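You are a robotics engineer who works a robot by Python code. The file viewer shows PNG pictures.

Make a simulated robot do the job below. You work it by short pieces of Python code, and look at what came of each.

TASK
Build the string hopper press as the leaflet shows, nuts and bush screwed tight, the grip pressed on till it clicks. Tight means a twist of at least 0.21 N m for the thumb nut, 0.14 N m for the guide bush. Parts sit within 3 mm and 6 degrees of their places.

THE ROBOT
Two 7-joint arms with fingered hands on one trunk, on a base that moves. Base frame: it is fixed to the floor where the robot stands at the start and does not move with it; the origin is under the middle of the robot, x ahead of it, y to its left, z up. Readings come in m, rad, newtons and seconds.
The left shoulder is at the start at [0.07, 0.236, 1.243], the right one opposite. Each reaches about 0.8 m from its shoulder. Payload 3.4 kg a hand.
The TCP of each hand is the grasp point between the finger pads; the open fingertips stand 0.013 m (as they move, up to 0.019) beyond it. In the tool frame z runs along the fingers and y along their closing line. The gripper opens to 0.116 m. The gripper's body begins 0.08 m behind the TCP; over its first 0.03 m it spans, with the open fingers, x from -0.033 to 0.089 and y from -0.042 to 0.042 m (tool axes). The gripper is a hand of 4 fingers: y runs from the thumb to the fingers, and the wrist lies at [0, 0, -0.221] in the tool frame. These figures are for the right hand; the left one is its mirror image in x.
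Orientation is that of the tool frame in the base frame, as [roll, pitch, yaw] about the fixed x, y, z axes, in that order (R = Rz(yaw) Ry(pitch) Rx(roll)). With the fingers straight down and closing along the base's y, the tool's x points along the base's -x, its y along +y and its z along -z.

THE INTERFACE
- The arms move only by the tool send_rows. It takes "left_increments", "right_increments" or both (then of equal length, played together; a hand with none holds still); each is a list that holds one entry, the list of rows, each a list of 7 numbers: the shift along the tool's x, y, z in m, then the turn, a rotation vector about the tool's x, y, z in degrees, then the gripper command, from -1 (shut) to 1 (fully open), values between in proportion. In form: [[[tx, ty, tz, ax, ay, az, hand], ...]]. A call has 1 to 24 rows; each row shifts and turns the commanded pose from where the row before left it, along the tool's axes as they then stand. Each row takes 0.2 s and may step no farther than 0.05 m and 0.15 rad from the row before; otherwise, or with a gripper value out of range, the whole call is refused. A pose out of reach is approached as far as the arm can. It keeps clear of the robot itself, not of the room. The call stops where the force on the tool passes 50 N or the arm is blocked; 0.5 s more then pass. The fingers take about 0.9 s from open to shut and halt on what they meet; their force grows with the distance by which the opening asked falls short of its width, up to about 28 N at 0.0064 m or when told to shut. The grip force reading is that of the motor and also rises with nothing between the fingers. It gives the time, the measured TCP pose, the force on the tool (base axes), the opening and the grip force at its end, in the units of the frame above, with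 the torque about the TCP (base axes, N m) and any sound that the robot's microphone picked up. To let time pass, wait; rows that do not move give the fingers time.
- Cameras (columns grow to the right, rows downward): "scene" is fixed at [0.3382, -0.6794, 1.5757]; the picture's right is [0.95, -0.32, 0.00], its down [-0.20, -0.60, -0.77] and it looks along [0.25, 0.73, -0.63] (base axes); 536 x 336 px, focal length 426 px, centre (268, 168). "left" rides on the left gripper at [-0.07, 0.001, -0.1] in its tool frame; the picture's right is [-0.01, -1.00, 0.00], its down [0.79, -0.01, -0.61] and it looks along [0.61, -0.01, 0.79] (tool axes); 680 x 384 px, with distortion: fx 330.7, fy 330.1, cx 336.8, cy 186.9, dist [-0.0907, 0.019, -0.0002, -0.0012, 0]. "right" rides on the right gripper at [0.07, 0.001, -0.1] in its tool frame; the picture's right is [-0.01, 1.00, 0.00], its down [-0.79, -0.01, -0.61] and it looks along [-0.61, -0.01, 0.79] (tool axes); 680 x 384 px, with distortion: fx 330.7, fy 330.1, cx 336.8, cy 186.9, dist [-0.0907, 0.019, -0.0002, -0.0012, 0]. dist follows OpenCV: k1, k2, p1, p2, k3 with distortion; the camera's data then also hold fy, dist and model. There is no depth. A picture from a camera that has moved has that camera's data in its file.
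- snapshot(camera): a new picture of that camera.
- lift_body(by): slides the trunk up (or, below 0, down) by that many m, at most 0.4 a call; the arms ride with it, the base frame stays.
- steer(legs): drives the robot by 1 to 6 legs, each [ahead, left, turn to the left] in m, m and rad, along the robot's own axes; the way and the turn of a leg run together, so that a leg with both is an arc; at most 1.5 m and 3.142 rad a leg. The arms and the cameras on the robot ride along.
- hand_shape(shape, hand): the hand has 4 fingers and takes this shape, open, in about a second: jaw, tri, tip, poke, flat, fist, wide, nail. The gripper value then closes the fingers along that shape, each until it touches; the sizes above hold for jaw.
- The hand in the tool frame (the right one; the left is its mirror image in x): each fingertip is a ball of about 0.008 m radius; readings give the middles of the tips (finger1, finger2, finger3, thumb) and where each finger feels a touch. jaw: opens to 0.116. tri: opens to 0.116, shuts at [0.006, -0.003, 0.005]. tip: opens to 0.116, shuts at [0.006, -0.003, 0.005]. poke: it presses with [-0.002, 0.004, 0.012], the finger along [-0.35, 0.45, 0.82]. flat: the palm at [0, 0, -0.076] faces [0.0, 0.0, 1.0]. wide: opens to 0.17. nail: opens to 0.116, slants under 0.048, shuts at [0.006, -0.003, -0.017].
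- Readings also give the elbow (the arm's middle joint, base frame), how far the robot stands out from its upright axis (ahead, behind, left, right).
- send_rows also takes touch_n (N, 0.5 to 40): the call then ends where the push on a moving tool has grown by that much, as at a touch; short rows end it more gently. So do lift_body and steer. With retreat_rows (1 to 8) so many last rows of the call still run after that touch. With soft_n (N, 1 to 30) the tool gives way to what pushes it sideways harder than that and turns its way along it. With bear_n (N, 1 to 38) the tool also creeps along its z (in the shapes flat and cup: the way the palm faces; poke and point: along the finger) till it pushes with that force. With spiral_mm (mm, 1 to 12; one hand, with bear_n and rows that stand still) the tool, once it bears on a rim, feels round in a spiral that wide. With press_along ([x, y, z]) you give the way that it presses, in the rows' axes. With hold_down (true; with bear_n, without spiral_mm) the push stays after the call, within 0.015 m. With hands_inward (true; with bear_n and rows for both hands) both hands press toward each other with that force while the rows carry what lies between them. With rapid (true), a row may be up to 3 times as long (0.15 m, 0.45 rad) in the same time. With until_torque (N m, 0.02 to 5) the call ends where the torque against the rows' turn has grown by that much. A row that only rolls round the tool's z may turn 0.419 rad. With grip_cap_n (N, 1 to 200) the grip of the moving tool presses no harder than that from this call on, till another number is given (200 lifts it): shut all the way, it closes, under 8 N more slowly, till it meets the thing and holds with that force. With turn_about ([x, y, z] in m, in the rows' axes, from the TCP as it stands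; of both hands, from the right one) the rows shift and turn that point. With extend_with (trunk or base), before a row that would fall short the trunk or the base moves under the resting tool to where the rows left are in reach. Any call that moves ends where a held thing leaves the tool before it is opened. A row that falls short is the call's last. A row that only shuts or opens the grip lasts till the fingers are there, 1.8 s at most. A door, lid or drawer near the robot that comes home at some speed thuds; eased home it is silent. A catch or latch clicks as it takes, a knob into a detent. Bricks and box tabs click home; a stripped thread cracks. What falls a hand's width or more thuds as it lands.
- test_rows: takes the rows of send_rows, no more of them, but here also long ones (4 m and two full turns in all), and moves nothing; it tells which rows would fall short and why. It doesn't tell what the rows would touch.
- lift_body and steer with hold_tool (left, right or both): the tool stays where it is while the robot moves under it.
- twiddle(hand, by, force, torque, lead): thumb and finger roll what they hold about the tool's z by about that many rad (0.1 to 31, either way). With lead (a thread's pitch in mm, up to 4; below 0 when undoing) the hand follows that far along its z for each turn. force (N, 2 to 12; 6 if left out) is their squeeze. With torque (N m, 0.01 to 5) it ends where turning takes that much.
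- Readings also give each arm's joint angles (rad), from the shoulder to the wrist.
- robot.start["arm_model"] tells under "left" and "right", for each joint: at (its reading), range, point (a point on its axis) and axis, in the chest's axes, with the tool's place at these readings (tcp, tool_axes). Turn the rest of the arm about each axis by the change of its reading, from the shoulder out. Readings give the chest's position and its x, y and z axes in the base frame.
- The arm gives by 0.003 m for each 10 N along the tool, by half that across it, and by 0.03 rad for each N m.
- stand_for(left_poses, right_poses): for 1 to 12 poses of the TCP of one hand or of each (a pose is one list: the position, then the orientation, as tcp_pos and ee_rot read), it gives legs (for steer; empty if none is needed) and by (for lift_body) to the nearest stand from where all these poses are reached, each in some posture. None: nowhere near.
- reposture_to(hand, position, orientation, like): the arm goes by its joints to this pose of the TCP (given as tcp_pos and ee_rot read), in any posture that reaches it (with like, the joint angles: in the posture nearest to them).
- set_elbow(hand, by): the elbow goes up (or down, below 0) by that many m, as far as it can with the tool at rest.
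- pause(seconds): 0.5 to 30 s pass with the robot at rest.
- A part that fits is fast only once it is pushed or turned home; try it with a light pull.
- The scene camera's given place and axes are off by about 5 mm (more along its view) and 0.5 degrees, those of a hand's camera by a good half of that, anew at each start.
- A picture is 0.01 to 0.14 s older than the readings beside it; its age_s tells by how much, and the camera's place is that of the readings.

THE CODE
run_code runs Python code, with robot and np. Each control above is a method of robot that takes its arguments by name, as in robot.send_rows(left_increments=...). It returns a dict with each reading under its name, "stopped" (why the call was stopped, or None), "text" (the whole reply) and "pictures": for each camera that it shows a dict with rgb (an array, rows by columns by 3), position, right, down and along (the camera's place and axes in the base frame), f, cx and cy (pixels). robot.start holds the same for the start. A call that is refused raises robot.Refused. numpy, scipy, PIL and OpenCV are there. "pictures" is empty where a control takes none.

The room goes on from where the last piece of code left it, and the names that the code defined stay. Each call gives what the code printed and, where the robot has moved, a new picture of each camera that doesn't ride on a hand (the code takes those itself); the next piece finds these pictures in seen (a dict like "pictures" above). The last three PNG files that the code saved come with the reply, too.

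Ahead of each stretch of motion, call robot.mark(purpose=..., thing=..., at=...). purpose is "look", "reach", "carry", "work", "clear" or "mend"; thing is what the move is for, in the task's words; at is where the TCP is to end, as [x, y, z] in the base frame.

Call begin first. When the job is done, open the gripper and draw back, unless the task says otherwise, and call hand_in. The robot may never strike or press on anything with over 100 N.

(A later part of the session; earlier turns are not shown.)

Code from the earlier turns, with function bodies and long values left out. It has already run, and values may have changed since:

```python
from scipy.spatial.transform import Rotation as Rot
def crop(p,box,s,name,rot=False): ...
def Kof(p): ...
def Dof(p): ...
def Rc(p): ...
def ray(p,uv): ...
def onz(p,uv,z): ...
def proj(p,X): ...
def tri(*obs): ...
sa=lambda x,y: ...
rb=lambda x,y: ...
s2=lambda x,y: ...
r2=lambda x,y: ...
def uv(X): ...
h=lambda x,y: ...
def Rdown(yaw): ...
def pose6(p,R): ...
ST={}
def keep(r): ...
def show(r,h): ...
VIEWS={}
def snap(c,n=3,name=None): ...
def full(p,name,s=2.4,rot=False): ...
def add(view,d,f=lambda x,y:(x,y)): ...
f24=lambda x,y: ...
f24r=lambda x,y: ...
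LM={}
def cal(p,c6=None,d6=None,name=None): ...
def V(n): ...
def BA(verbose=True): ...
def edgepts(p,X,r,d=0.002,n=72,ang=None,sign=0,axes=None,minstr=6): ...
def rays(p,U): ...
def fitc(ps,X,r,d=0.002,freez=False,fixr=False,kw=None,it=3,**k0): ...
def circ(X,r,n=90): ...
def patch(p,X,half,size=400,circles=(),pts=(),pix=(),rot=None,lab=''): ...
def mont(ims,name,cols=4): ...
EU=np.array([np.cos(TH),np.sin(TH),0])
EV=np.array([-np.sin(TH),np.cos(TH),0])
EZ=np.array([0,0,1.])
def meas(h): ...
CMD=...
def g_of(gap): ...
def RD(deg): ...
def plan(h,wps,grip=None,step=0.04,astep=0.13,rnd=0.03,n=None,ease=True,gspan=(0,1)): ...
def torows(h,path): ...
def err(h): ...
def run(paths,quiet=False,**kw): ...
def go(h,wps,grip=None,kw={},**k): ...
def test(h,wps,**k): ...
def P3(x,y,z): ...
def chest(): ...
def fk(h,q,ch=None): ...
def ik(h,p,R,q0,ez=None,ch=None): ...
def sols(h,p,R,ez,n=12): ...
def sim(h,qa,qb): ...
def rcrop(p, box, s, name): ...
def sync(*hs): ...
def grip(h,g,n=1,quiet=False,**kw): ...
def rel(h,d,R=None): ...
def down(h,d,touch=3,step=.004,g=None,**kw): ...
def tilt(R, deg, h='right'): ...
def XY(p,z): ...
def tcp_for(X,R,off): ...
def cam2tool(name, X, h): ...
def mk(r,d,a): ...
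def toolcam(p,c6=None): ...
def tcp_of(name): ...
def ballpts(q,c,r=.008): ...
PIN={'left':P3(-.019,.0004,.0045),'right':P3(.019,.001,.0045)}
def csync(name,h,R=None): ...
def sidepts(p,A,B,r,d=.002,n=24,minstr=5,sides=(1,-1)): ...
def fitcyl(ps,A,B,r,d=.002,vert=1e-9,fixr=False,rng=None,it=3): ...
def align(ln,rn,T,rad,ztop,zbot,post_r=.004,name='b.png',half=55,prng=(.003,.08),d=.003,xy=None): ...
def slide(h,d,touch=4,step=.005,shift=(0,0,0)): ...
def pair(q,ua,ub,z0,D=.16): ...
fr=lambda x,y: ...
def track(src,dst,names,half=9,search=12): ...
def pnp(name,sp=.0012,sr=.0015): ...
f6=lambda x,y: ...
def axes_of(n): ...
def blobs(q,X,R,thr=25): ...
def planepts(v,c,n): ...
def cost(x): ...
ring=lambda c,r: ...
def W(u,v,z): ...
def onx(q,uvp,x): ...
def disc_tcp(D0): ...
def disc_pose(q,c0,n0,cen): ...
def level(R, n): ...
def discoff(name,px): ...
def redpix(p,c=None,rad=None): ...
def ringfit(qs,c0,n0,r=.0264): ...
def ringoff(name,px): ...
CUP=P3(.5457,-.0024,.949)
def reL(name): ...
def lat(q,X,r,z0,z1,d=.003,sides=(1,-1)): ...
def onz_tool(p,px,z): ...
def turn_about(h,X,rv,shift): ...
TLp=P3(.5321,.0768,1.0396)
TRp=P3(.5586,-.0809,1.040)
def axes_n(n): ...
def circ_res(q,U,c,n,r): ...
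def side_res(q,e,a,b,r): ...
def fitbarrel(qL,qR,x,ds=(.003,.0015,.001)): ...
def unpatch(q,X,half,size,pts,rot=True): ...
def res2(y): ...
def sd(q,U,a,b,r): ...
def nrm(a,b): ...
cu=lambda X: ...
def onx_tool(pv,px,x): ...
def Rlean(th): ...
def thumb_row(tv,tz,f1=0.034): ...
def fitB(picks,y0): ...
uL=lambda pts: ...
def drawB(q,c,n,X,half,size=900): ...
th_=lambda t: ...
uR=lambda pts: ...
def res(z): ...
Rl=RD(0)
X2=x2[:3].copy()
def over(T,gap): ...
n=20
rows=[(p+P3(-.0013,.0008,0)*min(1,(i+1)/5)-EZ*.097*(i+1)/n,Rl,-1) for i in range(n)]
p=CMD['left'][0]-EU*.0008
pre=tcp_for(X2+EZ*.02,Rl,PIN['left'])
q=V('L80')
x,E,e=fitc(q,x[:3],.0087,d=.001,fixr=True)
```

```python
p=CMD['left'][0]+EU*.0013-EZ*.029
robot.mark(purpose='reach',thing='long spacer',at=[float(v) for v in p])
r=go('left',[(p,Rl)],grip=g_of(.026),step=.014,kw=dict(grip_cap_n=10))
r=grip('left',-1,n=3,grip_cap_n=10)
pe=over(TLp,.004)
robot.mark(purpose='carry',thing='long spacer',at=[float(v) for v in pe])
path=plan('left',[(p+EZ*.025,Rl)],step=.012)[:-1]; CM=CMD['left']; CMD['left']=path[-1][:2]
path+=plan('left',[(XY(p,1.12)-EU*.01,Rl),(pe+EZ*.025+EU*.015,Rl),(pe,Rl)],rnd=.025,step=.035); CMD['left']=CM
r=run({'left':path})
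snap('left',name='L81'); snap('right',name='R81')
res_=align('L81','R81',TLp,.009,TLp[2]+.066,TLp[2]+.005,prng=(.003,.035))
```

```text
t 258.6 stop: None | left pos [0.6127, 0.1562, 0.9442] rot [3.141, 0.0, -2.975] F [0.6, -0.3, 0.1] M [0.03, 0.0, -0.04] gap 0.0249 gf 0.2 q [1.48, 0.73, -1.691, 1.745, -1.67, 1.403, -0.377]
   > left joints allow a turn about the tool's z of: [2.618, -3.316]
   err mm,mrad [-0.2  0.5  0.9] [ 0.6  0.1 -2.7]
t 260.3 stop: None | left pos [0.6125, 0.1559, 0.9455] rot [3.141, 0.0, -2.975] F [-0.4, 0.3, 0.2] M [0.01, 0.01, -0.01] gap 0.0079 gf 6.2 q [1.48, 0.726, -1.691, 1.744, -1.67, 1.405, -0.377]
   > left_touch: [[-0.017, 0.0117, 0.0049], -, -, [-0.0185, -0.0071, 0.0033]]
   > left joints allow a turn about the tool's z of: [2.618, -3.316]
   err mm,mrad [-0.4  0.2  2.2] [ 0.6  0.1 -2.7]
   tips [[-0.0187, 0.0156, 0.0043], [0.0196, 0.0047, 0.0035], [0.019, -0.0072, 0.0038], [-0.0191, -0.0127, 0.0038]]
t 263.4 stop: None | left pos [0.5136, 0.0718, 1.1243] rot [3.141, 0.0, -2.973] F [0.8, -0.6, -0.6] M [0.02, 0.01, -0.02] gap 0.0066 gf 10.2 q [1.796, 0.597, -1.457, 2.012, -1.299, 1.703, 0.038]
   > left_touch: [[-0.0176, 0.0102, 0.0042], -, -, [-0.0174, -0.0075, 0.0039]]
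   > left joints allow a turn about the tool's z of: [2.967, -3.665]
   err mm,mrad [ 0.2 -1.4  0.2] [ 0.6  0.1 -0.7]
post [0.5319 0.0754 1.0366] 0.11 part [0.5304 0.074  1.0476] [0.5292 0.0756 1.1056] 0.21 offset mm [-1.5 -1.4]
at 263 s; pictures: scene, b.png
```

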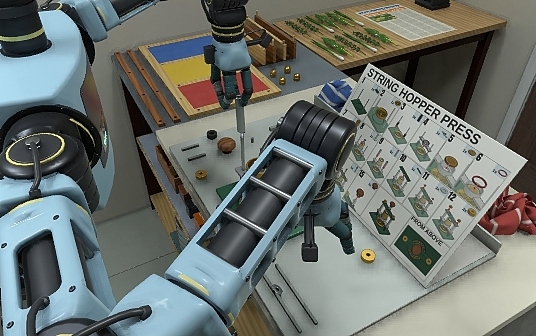

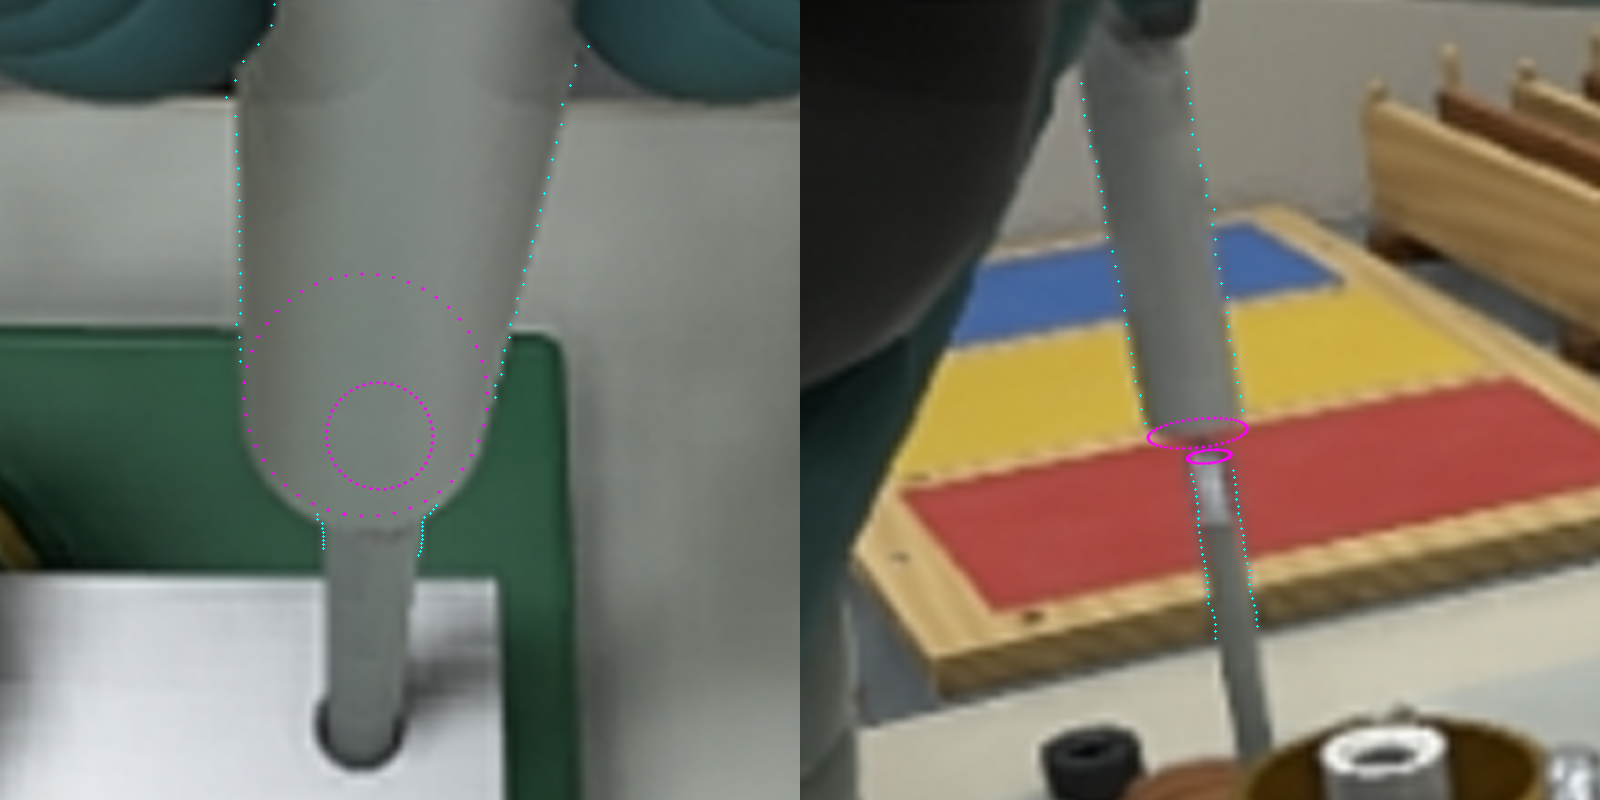

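```python
p=CMD['left'][0]+P3(.0015,.0014,0)
robot.mark(purpose='carry',thing='long spacer',at=[float(v) for v in XY(p,1.011)])
rows=[(p,Rl,-1),(p-EZ*.001,Rl,-1)]+[(p+P3(.0016,-.0021,0)*min(1,max(0,(i-1)/12))-EZ*(.001+.116*(i+1)/22),Rl,-1) for i in range(22)]
r=run({'left':rows},touch_n=5,soft_n=3); CMD['left']=(CMD['left'][0],Rl)
snap('left',name='L82'); snap('right',name='R82')
mont([patch(V('L82'),XY(TLp,.99),110,800,rot=True),patch(V('R82'),XY(TLp,.98),70,800,rot=True)],'b.png',2)
```

```text
t 269.1 stop: stopped in row 24 (left hand): the force on the tool changed by as much as was asked; the commanded pose now lies on the row's line, as far along as the tool got | left pos [0.5173, 0.0714, 1.0108] rot [3.141, 0.0, -2.975] F [-1.5, 0.0, 0.9] M [-0.01, -0.02, -0.01] gap 0.0073 gf 9.8 q [1.6, 0.611, -1.625, 2.063, -1.567, 1.525, 0.045]
   > left_touch: [[-0.018, 0.0095, 0.0059], -, -, [-0.0181, -0.0073, 0.0037]]
   > left joints allow a turn about the tool's z of: [2.967, -2.967]
   > stopped in row 24 (left hand): the force on the tool changed by as much as was asked; the commanded pose now lies on the row's line, as far along as the tool got
   err mm,mrad [ 0.8 -1.1  3.7] [ 0.6  0.1 -2.7]
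at 269 s; pictures: scene, b.png
```

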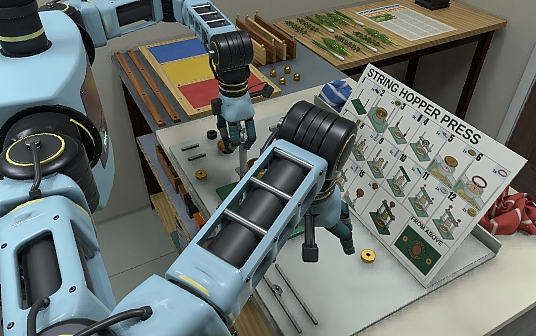

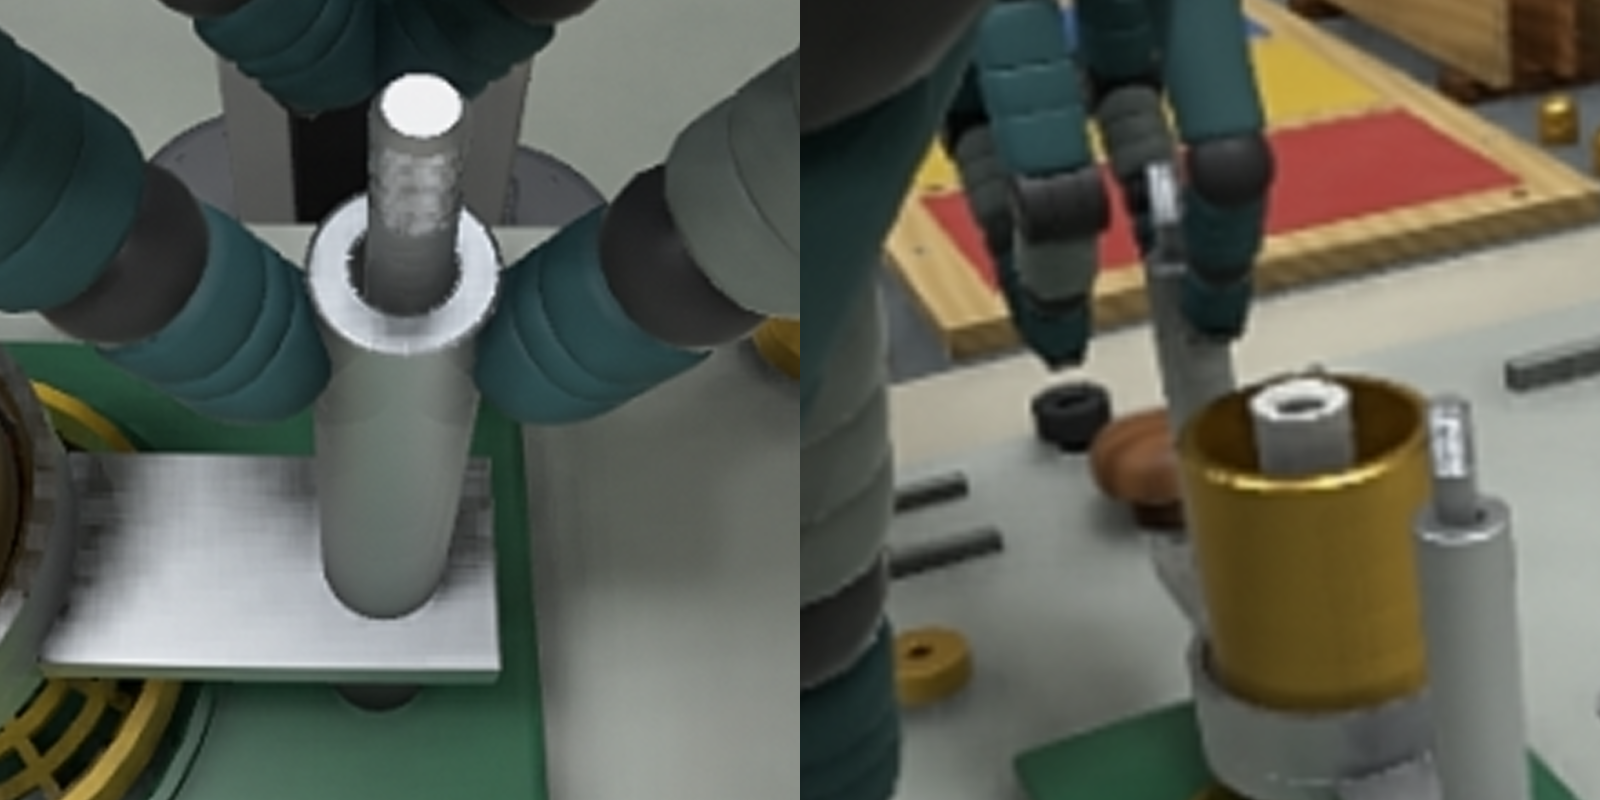

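```python
BH=LM['bar hole']; BC=BH-EV*.08
mont([patch(V(n_),BC,h_,600,rot=(n_[0]!='S'),pts=[BH,BC,BH-EV*.16],lab=n_) for n_,h_ in (('L74',85),('R75',45),('R67',60))],'a.png',3)
Rg=RD(-90)
lp=[pose6(XY(BC,.887),Rg),pose6(XY(CUP,1.03),Rg),pose6(XY(CUP,1.15),Rl),pose6(XY(LM['nutL'],.875),Rl)]
rp=[pose6(XY(LM['nutR'],.875)+EV*.019,RD(90)),pose6(XY(TRp,1.06),RD(90))]
print(robot.stand_for(left_poses=lp,right_poses=rp))
print(robot.stand_for(left_poses=lp[:2]))
print(ST['chest position'],ST['robot x, y, heading'],ST['left_elbow'],ST['right_elbow'])
```

```text
{'stopped': None, 'text': 'legs: None\nby: None', 'legs': None, 'by': None, 'pictures': {}}
{'stopped': None, 'text': 'legs: [[0.0, 0.075, 0.0], [0.0, 0.0, -1.047]]\nby: -0.1', 'legs': [[0.0, 0.075, 0.0], [0.0, 0.0, -1.047]], 'by': -0.1, 'pictures': {}}
[0.1432, -0.0001, 1.2417] [0.1383, -0.0001, 0.003] [0.4507, 0.3692, 1.2474] [0.2483, -0.5058, 1.2486]
at 269 s; pictures: scene, a.png
```

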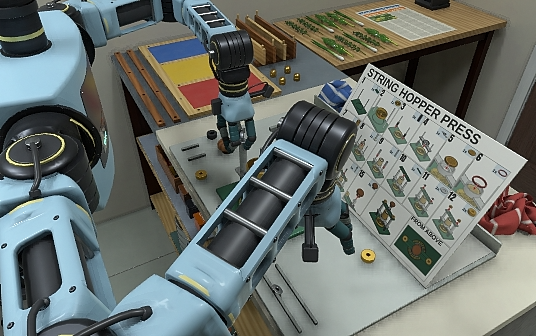

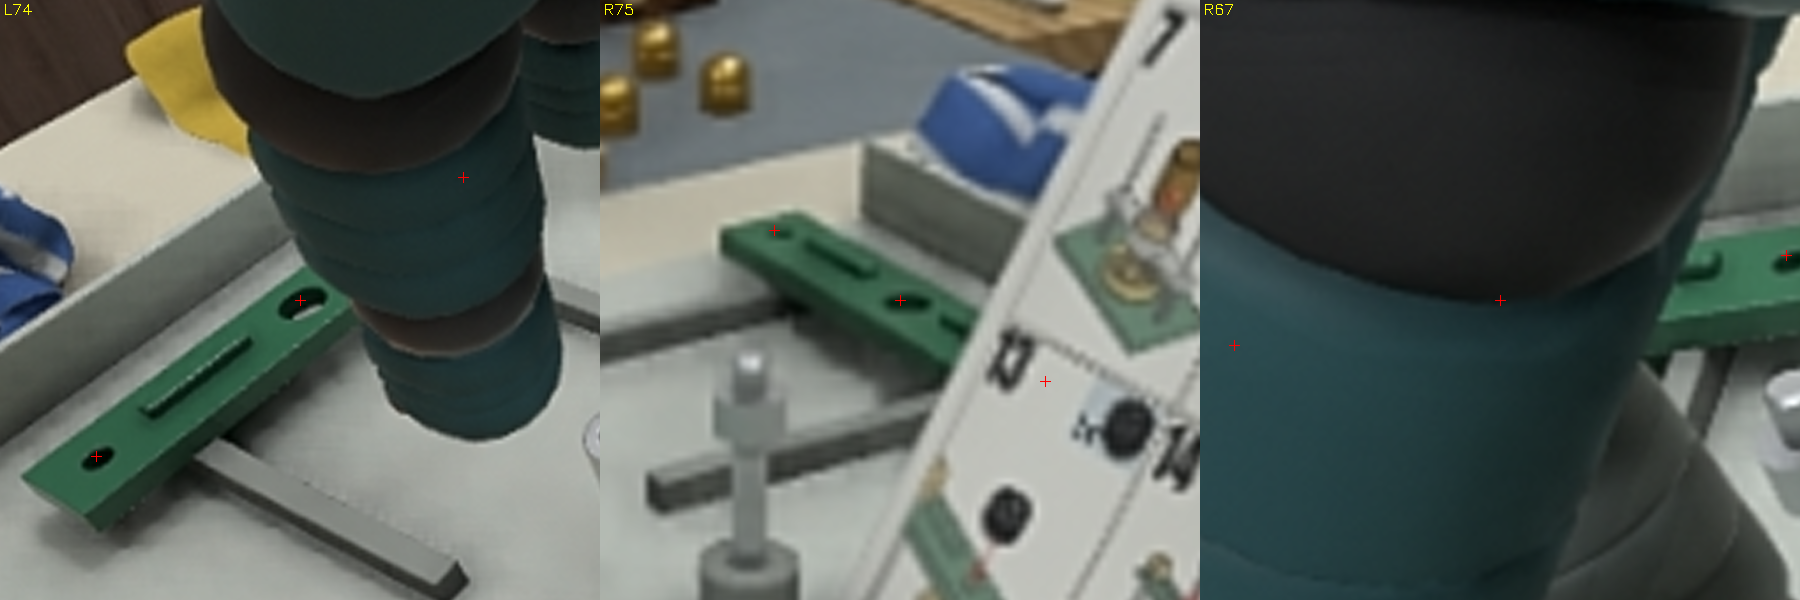

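```python
q=V('L74'); up=lambda pts: unpatch(q,BC,85,600,np.array(pts))
for nm,px,z in (('wall foot',(0,447),.8633),('wall foot',(272,232),.8633),('bar corner far',(22,478),.8866),('bar corner near',(92,513),.8866),('bar edge far',(300,268),.8866),('bar edge near',(350,305),.8866),('rail end',(455,562),.8745),('centre hole',(303,303),.8866)):
    print(nm,cu(onz(q,up([px])[0],z)))
print('wall top',[cu(onz(q,up([(0,357)])[0],z)) for z in (.89,.895,.90)])
c0,A0=chest(); 
def chs(psi,dz,dx=0,dy=0):
    Q=Rot.from_rotvec([0,0,np.radians(psi)]).as_matrix(); o=P3(.1383,0,0)
    return o+Q@(c0-o)+P3(dx,dy,dz),Q@A0
ql=np.array(ST['left_joint angles']); qr=np.array(ST['right_joint angles'])
for psi,dz in ((-12,-.1),(-15,-.1),(-15,-.06),(-20,0),(-25,0)):
    ch=chs(psi,dz)
    a=ik('left',XY(BC,.885),Rg,ql,ch=ch); b=ik('right',XY(LM['nutR'],.878)+EV*.019,RD(90),qr,ch=ch); d=ik('left',XY(CUP,1.15),Rl,ql,ch=ch)
    print(psi,dz,'bar',a[0].round(2),a[1],'nutR',b[0].round(2),b[1],'high',d[0].round(2),d[1])
```

```text
wall foot [0.3815 0.3074 0.8633]
wall foot [0.3929 0.1841 0.8633]
bar corner far [0.3271 0.3174 0.8866]
bar corner near [0.2916 0.3157 0.8866]
bar edge far [0.3283 0.2089 0.8866]
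bar edge near [0.2925 0.2152 0.8866]
rail end [0.1822 0.275  0.8745]
centre hole [0.3102 0.2218 0.8866]
wall top [array([0.3865, 0.2895, 0.89  ]), array([0.3784, 0.2911, 0.895 ]), array([0.3704, 0.2927, 0.9   ])]
-12 -0.1 bar [ 1.52  0.66 -1.61  0.68 -1.54  1.49 -2.74] 0.0 nutR [ 1.5   0.09 -1.6   0.76 -1.59  1.5   0.3 ] 0.0 high [ 1.99  0.5  -1.34  1.68 -1.13  1.94  0.11] 0.0
-15 -0.1 bar [ 1.52  0.79 -1.61  0.82 -1.54  1.49 -2.69] 0.0 nutR [ 1.5  -0.06 -1.6   0.57 -1.59  1.5   0.21] 0.0 high [ 2.    0.58 -1.34  1.73 -1.11  1.94  0.14] 0.0
-15 -0.06 bar [ 1.44  0.77 -1.62  0.77 -1.54  1.41 -2.71] 0.0 nutR [ 1.43 -0.11 -1.62  0.48 -1.6   1.43  0.16] 0.0 high [ 1.93  0.62 -1.38  1.83 -1.17  1.87  0.16] 0.0
-20 0 bar [ 1.32  0.89 -1.62  0.82 -1.52  1.28 -2.7 ] 0.0 nutR [ 1.25 -0.34 -1.11  0.2  -2.19  1.32  0.01] 12.5 high [ 1.84  0.8  -1.44  2.04 -1.25  1.77  0.23] 0.0
-25 0 bar [ 1.31  1.08 -1.65  0.96 -1.49  1.25 -2.66] 0.0 nutR [ 1.29 -0.4  -1.53  0.21 -1.79  1.23  0.02] 22.5 high [ 1.85  0.93 -1.43  2.12 -1.23  1.79  0.27] 0.0
at 269 s; pictures: none, as the robot has not moved
```

```python
p=CMD['left'][0]
robot.mark(purpose='clear',thing='long spacer',at=[float(v) for v in XY(p,1.085)])
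r=run({'left':[(p,Rl,g_of(.036)),(p,Rl,g_of(.036))]},quiet=True)
BC=BH-EV*.08
pw=XY(BC,1.04)-EU*.09
robot.mark(purpose='reach',thing='top bar',at=[float(v) for v in pw])
r=go('left',[(XY(p,1.09),Rl),(XY(W(.08,.19,0),1.085),RD(-45)),(pw,Rg)],grip=g_of(.062),rnd=.03)
r=robot.lift_body(by=-0.09,hold_tool='both'); keep(r); print(r['stopped'],r['chest position'],r['left_tcp_pos'],r['right_tcp_pos'],r['left_elbow'],r['right_elbow'])
r=robot.steer(legs=[[0,0,-0.23]],hold_tool='both'); show(r,'left'); show(r,'right'); print(r['robot x, y, heading'],r['chest position'],r['left_elbow'],r['right_elbow'])
snap('left',name='L83'); snap('right',name='R83')
full(VIEWS['L83'],'a.png',rot=True); full(VIEWS['R83'],'b.png',rot=True)
```

```text
t 274.2 stop: None | left pos [0.7279, 0.2537, 1.0399] rot [-3.138, -0.004, 1.74] F [-0.1, -0.1, 0.2] M [0.0, -0.01, 0.0] gap 0.0602 gf 0.0 q [1.585, 0.632, -1.525, 1.141, -1.585, 1.625, -2.464]
   > left joints allow a turn about the tool's z of: [0.524, -5.411]
   err mm,mrad [-0.   0.6 -0.1] [ 3.3  4.2 -0.1]
None [0.1438, 0.0003, 1.1497] [0.7279, 0.2535, 1.0403] [0.5192, -0.2932, 1.0995] [0.4494, 0.3618, 1.1953] [0.2785, -0.5003, 1.1716]
t 278.9 stop: None | left pos [0.7307, 0.2509, 1.0401] rot [3.139, 0.002, 1.734] F [0.0, 0.2, -0.3] M [-0.01, 0.0, -0.02] gap 0.0602 gf 0.1 q [1.745, 1.044, -1.466, 1.401, -1.527, 1.833, -2.379]
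t 278.9 stop: None | right pos [0.5179, -0.2937, 1.0989] rot [3.139, 0.261, -1.937] F [-0.7, -1.2, 0.0] M [0.0, 0.0, -0.03] gap 0.1155 gf 0.0 q [1.702, 1.016, -1.211, 1.861, -1.22, 1.772, 1.08]
[0.1407, -0.0024, -0.236] [0.1438, 0.0006, 1.1497] [0.4684, 0.3953, 1.1803] [0.2638, -0.4957, 1.1846]
at 279 s; pictures: scene, a.png, b.png
```

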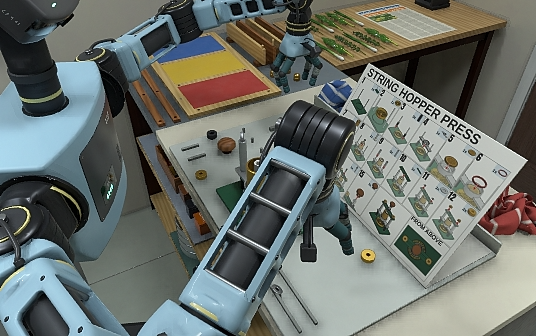

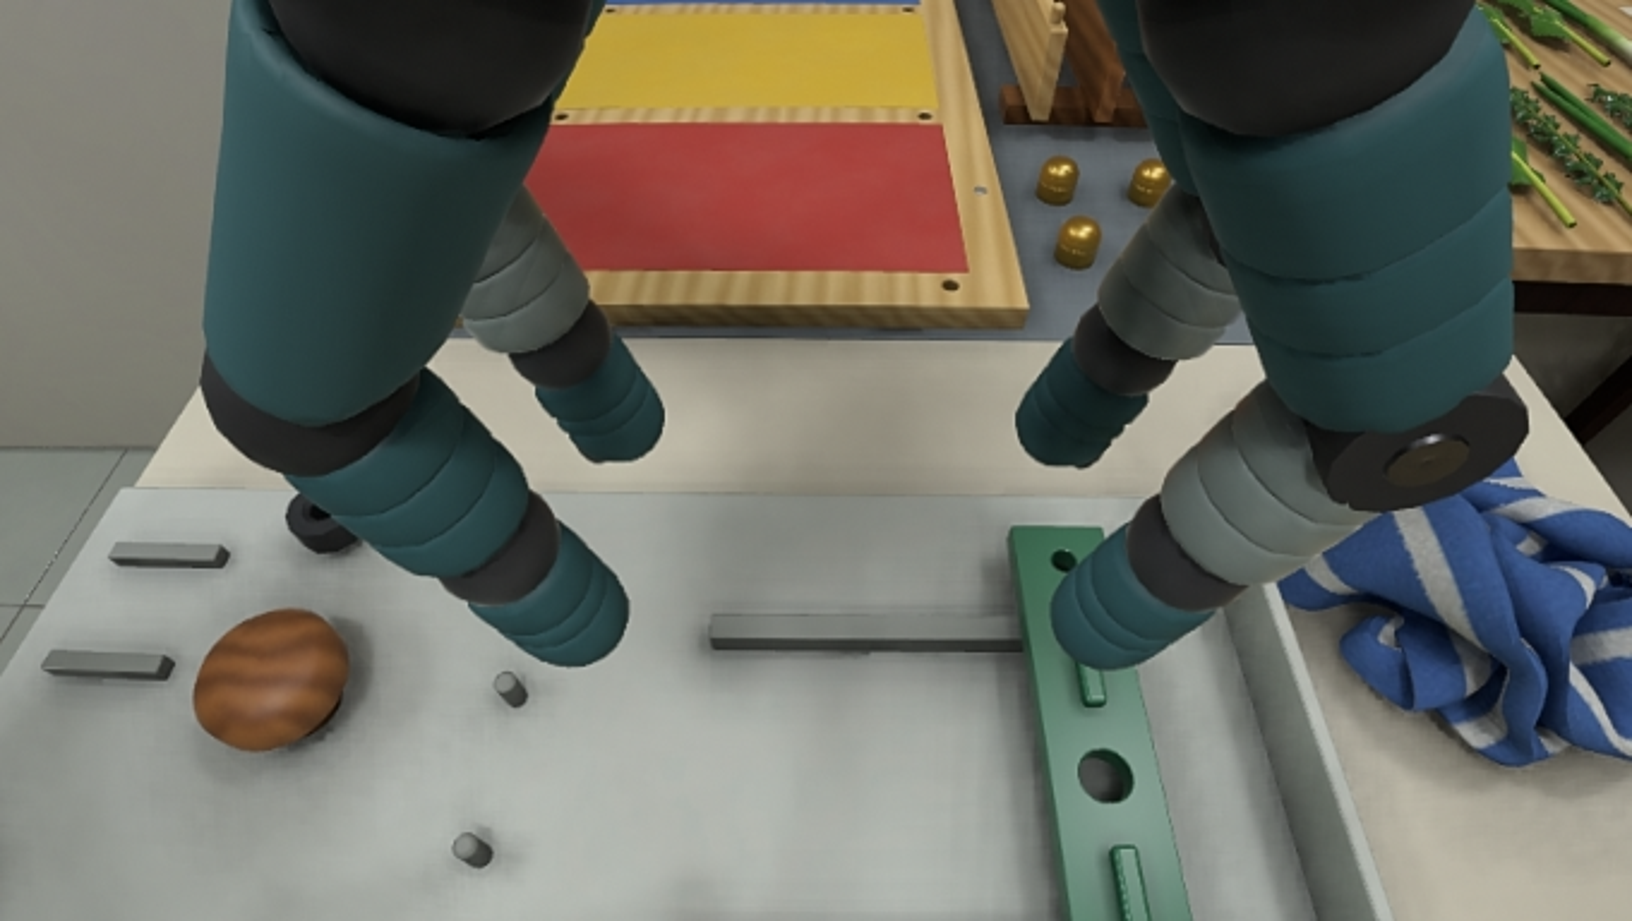

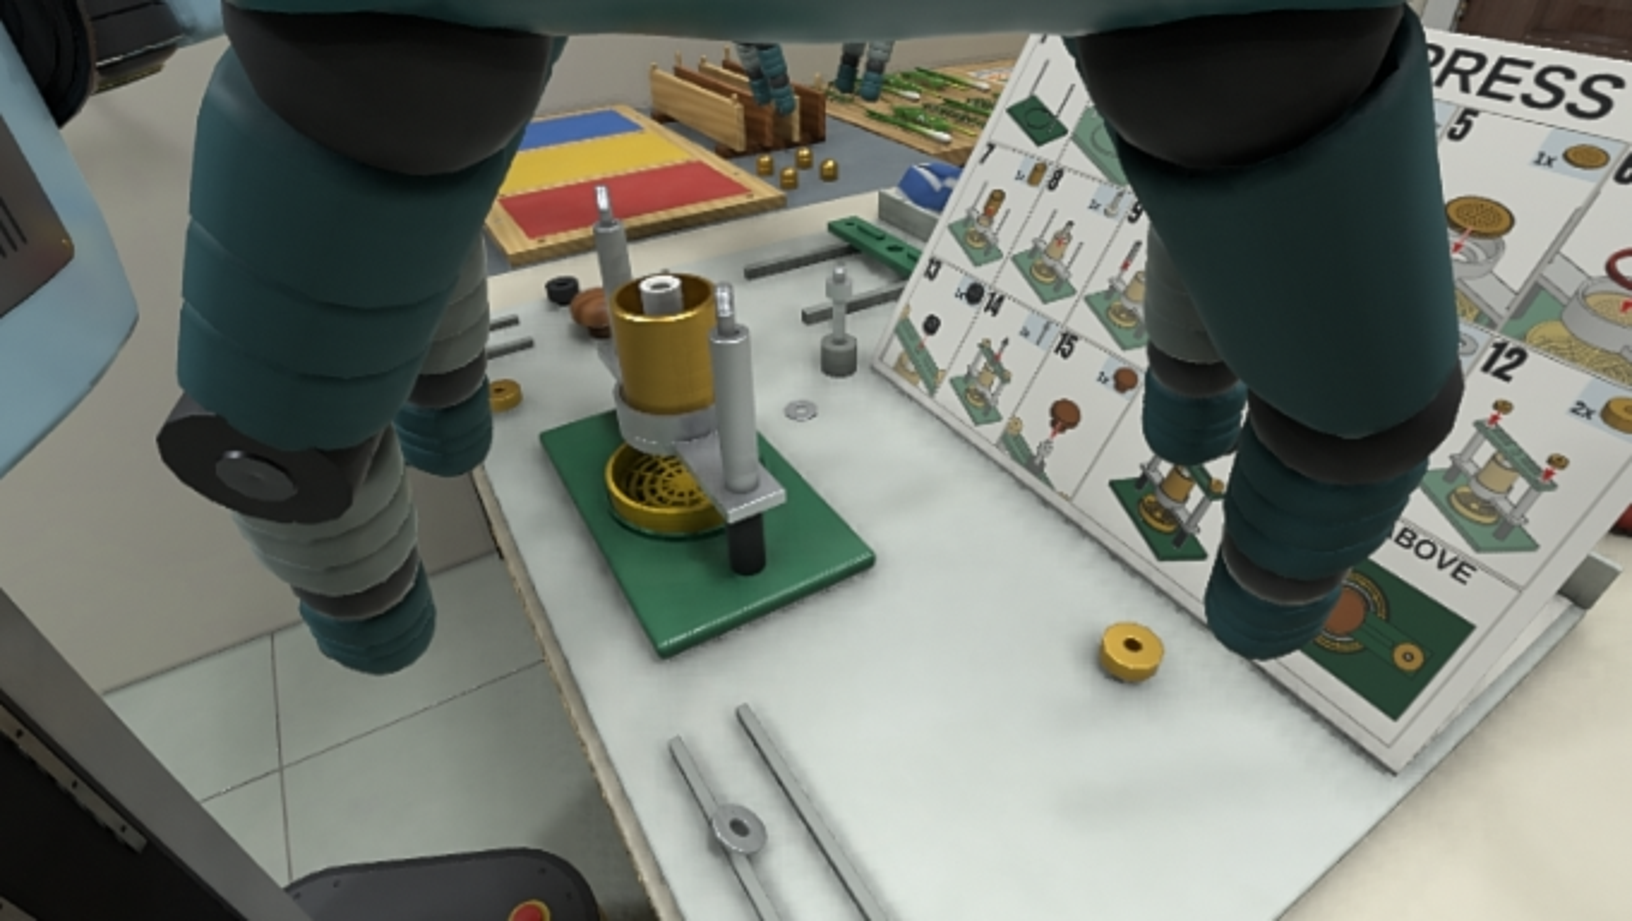

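```python
sync('left','right')
q=V('L83'); qR=V('R83')
print('R view posts',lat(qR,TLp,.004,1.02,1.036),lat(qR,TRp,.009,.95,1.0))
for nm,px in (('centre',(1105,776)),('Lhole',(1064,560)),('c near',(1010,527)),('c far',(1102,528)),('edge near',(1066,915)),('edge far',(1192,915))):
    print(nm,cu(onz(q,f24r(*px),.8866)))
x,E,e=fitc(q,onz(q,f24r(1105,776),.8866),.009,d=.002); print(x,cu(x[:3]),e)
X,er=tri((q,proj(q,x[:3])[0]),(qR,f24r(885,250))); print(cu(X),er)
mont([patch(q,x[:3],100,900,rot=True,pix=E[0]),patch(qR,x[:3],40,900,rot=True,pts=[x[:3]])],'a.png',2)
```

```text
R view posts (np.float64(-0.04), np.float64(2.74), array([-0.99,  0.1 ,  0.  ])) (np.float64(-1.14), np.float64(9.04), array([-0.97,  0.24,  0.  ]))
centre [0.3127 0.2213 0.8866]
Lhole [0.3135 0.302  0.8866]
c near [0.295  0.317  0.8866]
c far [0.3312 0.3166 0.8866]
edge near [0.2934 0.181  0.8866]
edge far [0.3309 0.1799 0.8866]
[0.8169 0.2683 0.8866 0.0089] [0.3129 0.2211 0.8866] 0.09653698974494332
[0.3088 0.2236 0.8862] [np.float64(4.8), np.float64(4.8)]
at 279 s; pictures: a.png
```

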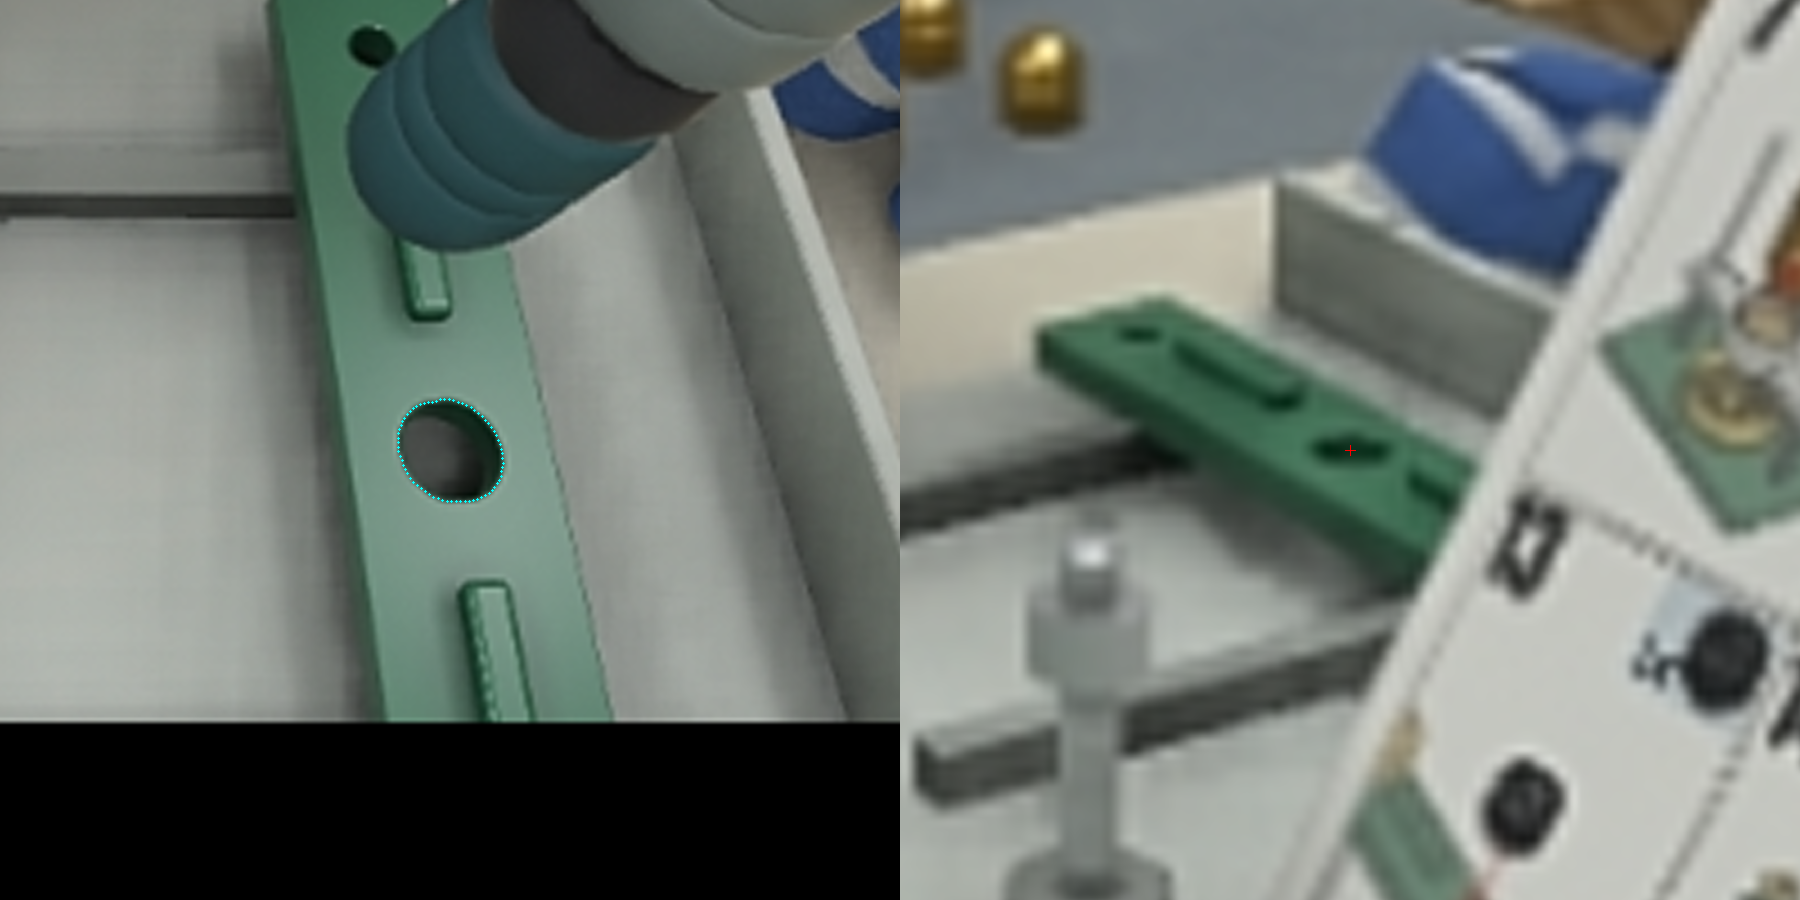

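```python
BC=x[:3].copy(); pg=XY(BC,.885)
robot.mark(purpose='reach',thing='top bar',at=[float(v) for v in pg])
test('left',[(XY(BC,.95),Rg),(pg,Rg)])
r=go('left',[(XY(BC,.95),Rg),(XY(BC,.90),Rg)],grip=g_of(.056),rnd=.03)
snap('left',name='L84'); q=V('L84')
x,E,e=fitc(q,BC,.0089,d=.003,fixr=True); print(x,e,'tool',cam2tool('L84',x[:3],'left'))
x2,E2,e=fitc(q,BC+EV*.08,.005,d=.002); print(x2,e,'tool',cam2tool('L84',x2[:3],'left'))
full(VIEWS['L84'],'a.png',rot=True)
```

```text
every row is in reach
left fingertips at the last pose, as now bent (base frame): [[0.857, 0.255, 0.881], [0.85, 0.293, 0.881], [0.776, 0.28, 0.881], [0.781, 0.242, 0.881]]
t 281.5 stop: None | left pos [0.816, 0.2692, 0.9] rot [3.141, 0.0, 1.742] F [0.3, 0.4, 0.4] M [0.01, 0.02, -0.01] gap 0.056 gf 0.0 q [1.497, 0.752, -1.525, 0.799, -1.606, 1.531, -2.691]
   > left joints allow a turn about the tool's z of: [0.175, -5.585]
   err mm,mrad [-0.9  0.9 -0. ] [ 0.1 -0.6  1.9]
[0.8164 0.2663 0.8866 0.0089] 0.5387787444704887 tool [-0.0018  0.0004  0.0139]
[0.8034 0.3447 0.8866 0.0047] 0.16447084201051962 tool [0.0776 0.0009 0.014 ]
at 281 s; pictures: scene, a.png
```

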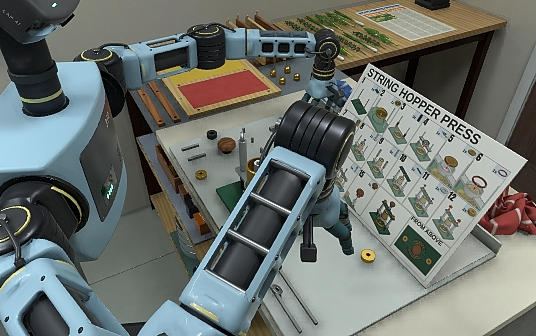

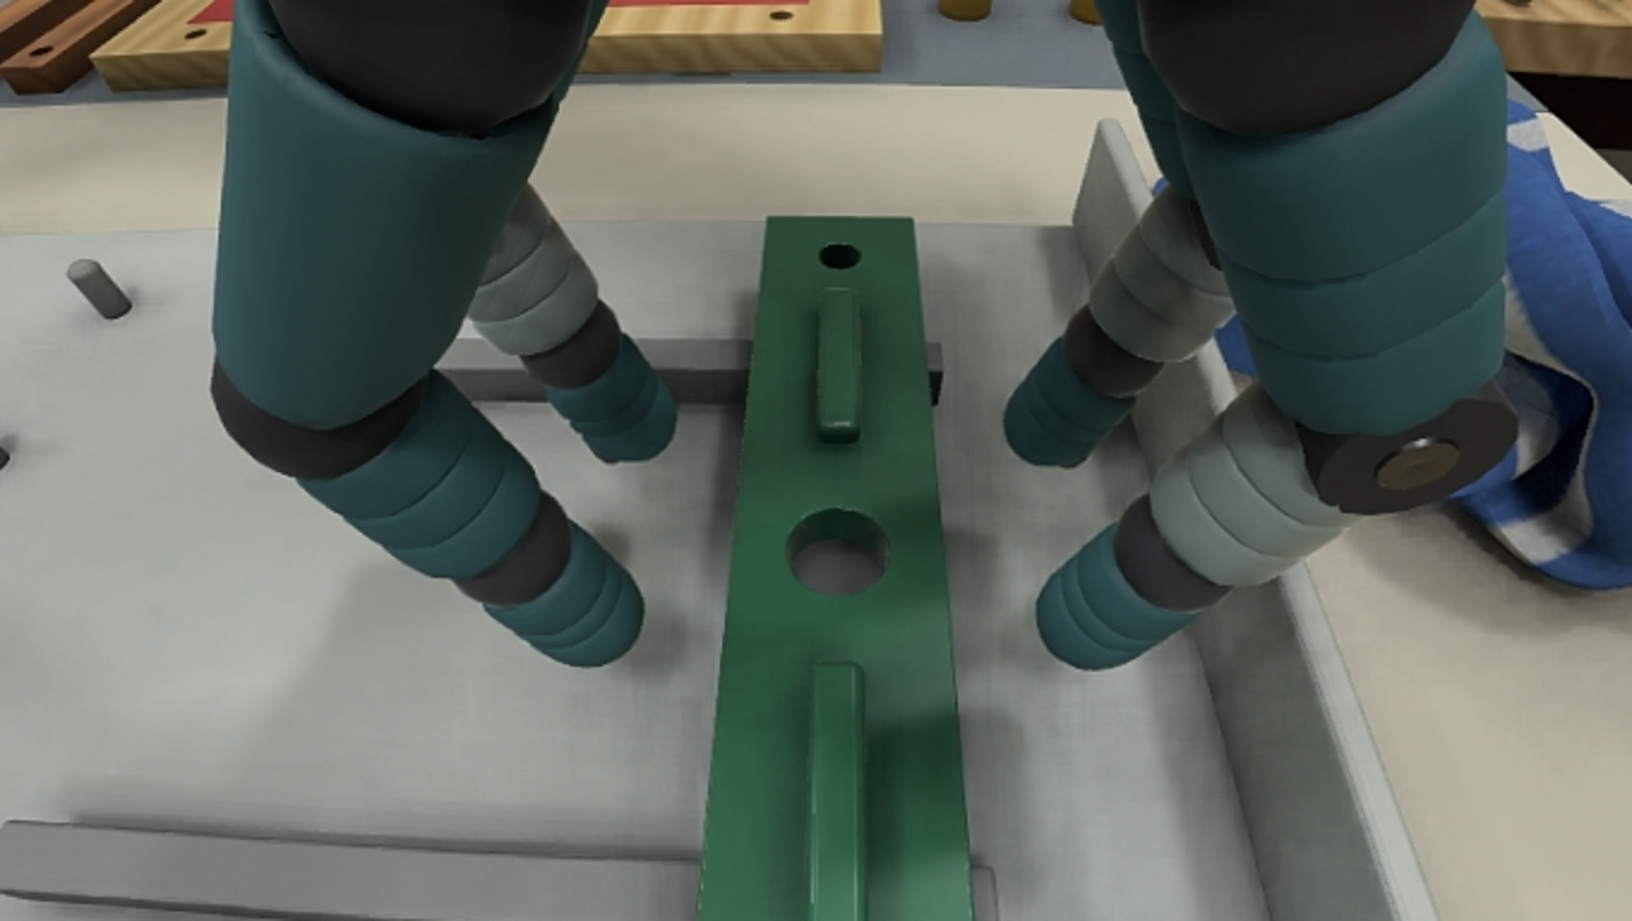

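```python
p=CMD['left'][0]+Rg@P3(-.002,.0003,.016)
robot.mark(purpose='reach',thing='top bar',at=[float(v) for v in p])
r=go('left',[(p,Rg)],grip=g_of(.046),step=.008,kw=dict(grip_cap_n=15))
r=grip('left',-1,n=3,grip_cap_n=15)
snap('left',name='L85')
robot.mark(purpose='carry',thing='top bar',at=[float(v) for v in XY(CUP,1.06)])
r=go('left',[(p+EZ*.03,Rg)],step=.012)
snap('left',name='L86')
mont([patch(V('L85'),(330,190),190,800,rot=True),patch(V('L86'),(330,190),190,800,rot=True)],'a.png',2)
```

```text
t 282.9 stop: None | left pos [0.8172, 0.2663, 0.883] rot [3.141, 0.0, 1.742] F [0.2, -0.1, 0.3] M [0.05, -0.01, 0.0] gap 0.0451 gf 0.0 q [1.468, 0.742, -1.527, 0.787, -1.606, 1.497, -2.693]
   > left joints allow a turn about the tool's z of: [0.175, -5.585]
   err mm,mrad [-0.3 -0.1 -1. ] [ 0.1 -0.6  1.9]
t 284.2 stop: None | left pos [0.8175, 0.2664, 0.8828] rot [3.141, 0.0, 1.742] F [0.3, 0.3, 0.4] M [-0.01, -0.03, 0.02] gap 0.0309 gf 14.6 q [1.468, 0.742, -1.527, 0.787, -1.607, 1.497, -2.693]
   > left_touch: [[-0.0191, 0.0192, 0.0044], [0.019, 0.0177, 0.0056], [0.0187, -0.0176, 0.0042], [-0.0194, -0.0161, 0.0048]]
   > left joints allow a turn about the tool's z of: [0.175, -5.585]
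   err mm,mrad [ 0.   0.  -1.2] [ 0.1 -0.6  1.9]
   tips [[-0.0191, 0.0237, 0.0045], [0.0191, 0.0238, 0.0044], [0.0191, -0.0229, 0.0036], [-0.019, -0.0221, 0.0042]]
t 285.6 stop: None | left pos [0.8171, 0.2652, 0.9135] rot [3.141, 0.0, 1.742] F [0.2, 0.2, -2.0] M [0.01, 0.0, -0.02] gap 0.0308 gf 14.7 q [1.522, 0.752, -1.518, 0.81, -1.609, 1.557, -2.683]
   > left_touch: [[-0.0193, 0.0183, 0.0048], [0.0193, 0.0177, 0.0053], [0.0179, -0.0178, 0.0038], [-0.0186, -0.0165, 0.005]]
   > left joints allow a turn about the tool's z of: [0.175, -5.585]
   err mm,mrad [-0.4 -1.2 -0.5] [ 0.1 -0.6  1.9]
at 286 s; pictures: scene, a.png
```

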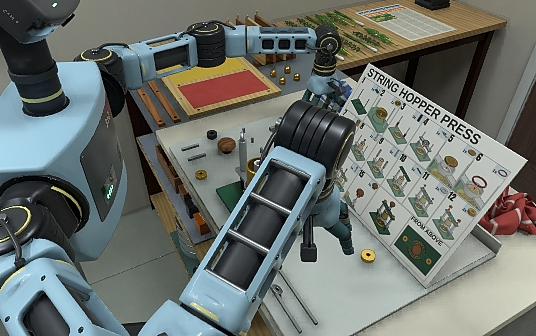

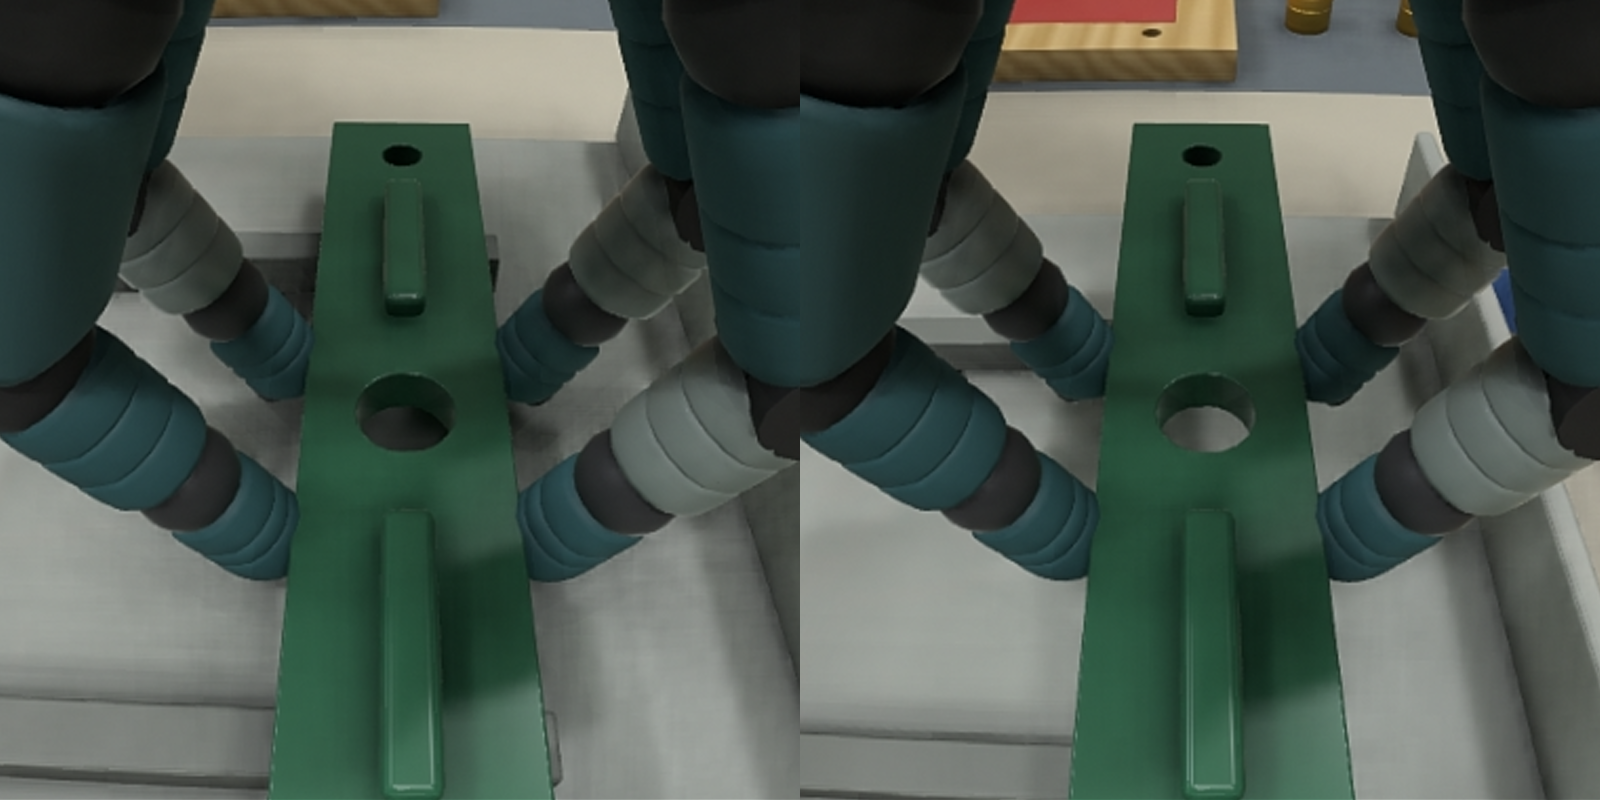

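```python
q=V('L86'); tp,tR=tcp_of('L86'); zt=tp[2]+.002
xc,E,e=fitc(q,XY(tp,zt),.0089,d=.002); xl,E2,e2=fitc(q,XY(tp+EV*.08,zt),.0047,d=.002)
print(xc,e,xl,e2)
a,b=pair(q,proj(q,xc[:3])[0],proj(q,xl[:3])[0],zt,D=.08)
BCt=cam2tool('L86',a,'left'); BLt=cam2tool('L86',b,'left'); print(BCt,BLt)
PM=(TLp+TRp)/2
dv=(TLp-TRp); yawp=np.arctan2(dv[1],dv[0]); db=Rg@(BLt-BCt); yawb=np.arctan2(db[1],db[0]); print(np.degrees([yawp,yawb]))
Rb2=Rot.from_rotvec([0,0,yawp-yawb]).as_matrix()@Rg
pe=tcp_for(XY(PM,1.04+.010+.007),Rb2,BCt); print(pe)
robot.mark(purpose='carry',thing='top bar',at=[float(v) for v in pe])
r=go('left',[(XY(W(.22,.22,0),1.02),Rg),(XY(W(.07,.17,0),1.085),Rg),(pe+EZ*.03+EV*.02+EU*.005,Rb2),(pe,Rb2)],rnd=.04,step=.035)
snap('left',name='L87'); snap('right',name='R87')
full(VIEWS['L87'],'a.png',rot=True); mont([patch(V('R87'),XY(TRp,1.04),50,800,rot=True),patch(V('R87'),XY(TLp,1.04),40,800,rot=True)],'b.png',2)
```

```text
[0.8173 0.2684 0.9183 0.0087] 0.276403938118289 [0.8034 0.3471 0.9183 0.0048] 0.18808272920473282
[ 0.0019  0.0011 -0.0019] [ 0.0819  0.0008 -0.0018]
[99.5389 99.9717]
[ 0.5445 -0.0041  1.0551]
t 290.3 stop: None | left pos [0.5454, -0.0049, 1.0552] rot [-3.14, 0.003, 1.735] F [-0.3, 0.9, -2.2] M [-0.01, 0.0, -0.02] gap 0.0311 gf 15.2 q [1.866, 0.63, -1.478, 1.934, -1.251, 1.726, -1.405]
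   > left_touch: [[-0.0192, 0.0187, 0.0039], [0.0192, 0.0177, 0.0049], [0.0188, -0.0188, 0.0044], [-0.0184, -0.0179, 0.0039]]
   > left joints allow a turn about the tool's z of: [1.571, -5.061]
   err mm,mrad [ 0.9 -0.8  0.1] [-3.2  1.1  2.5]
at 290 s; pictures: scene, a.png, b.png
```

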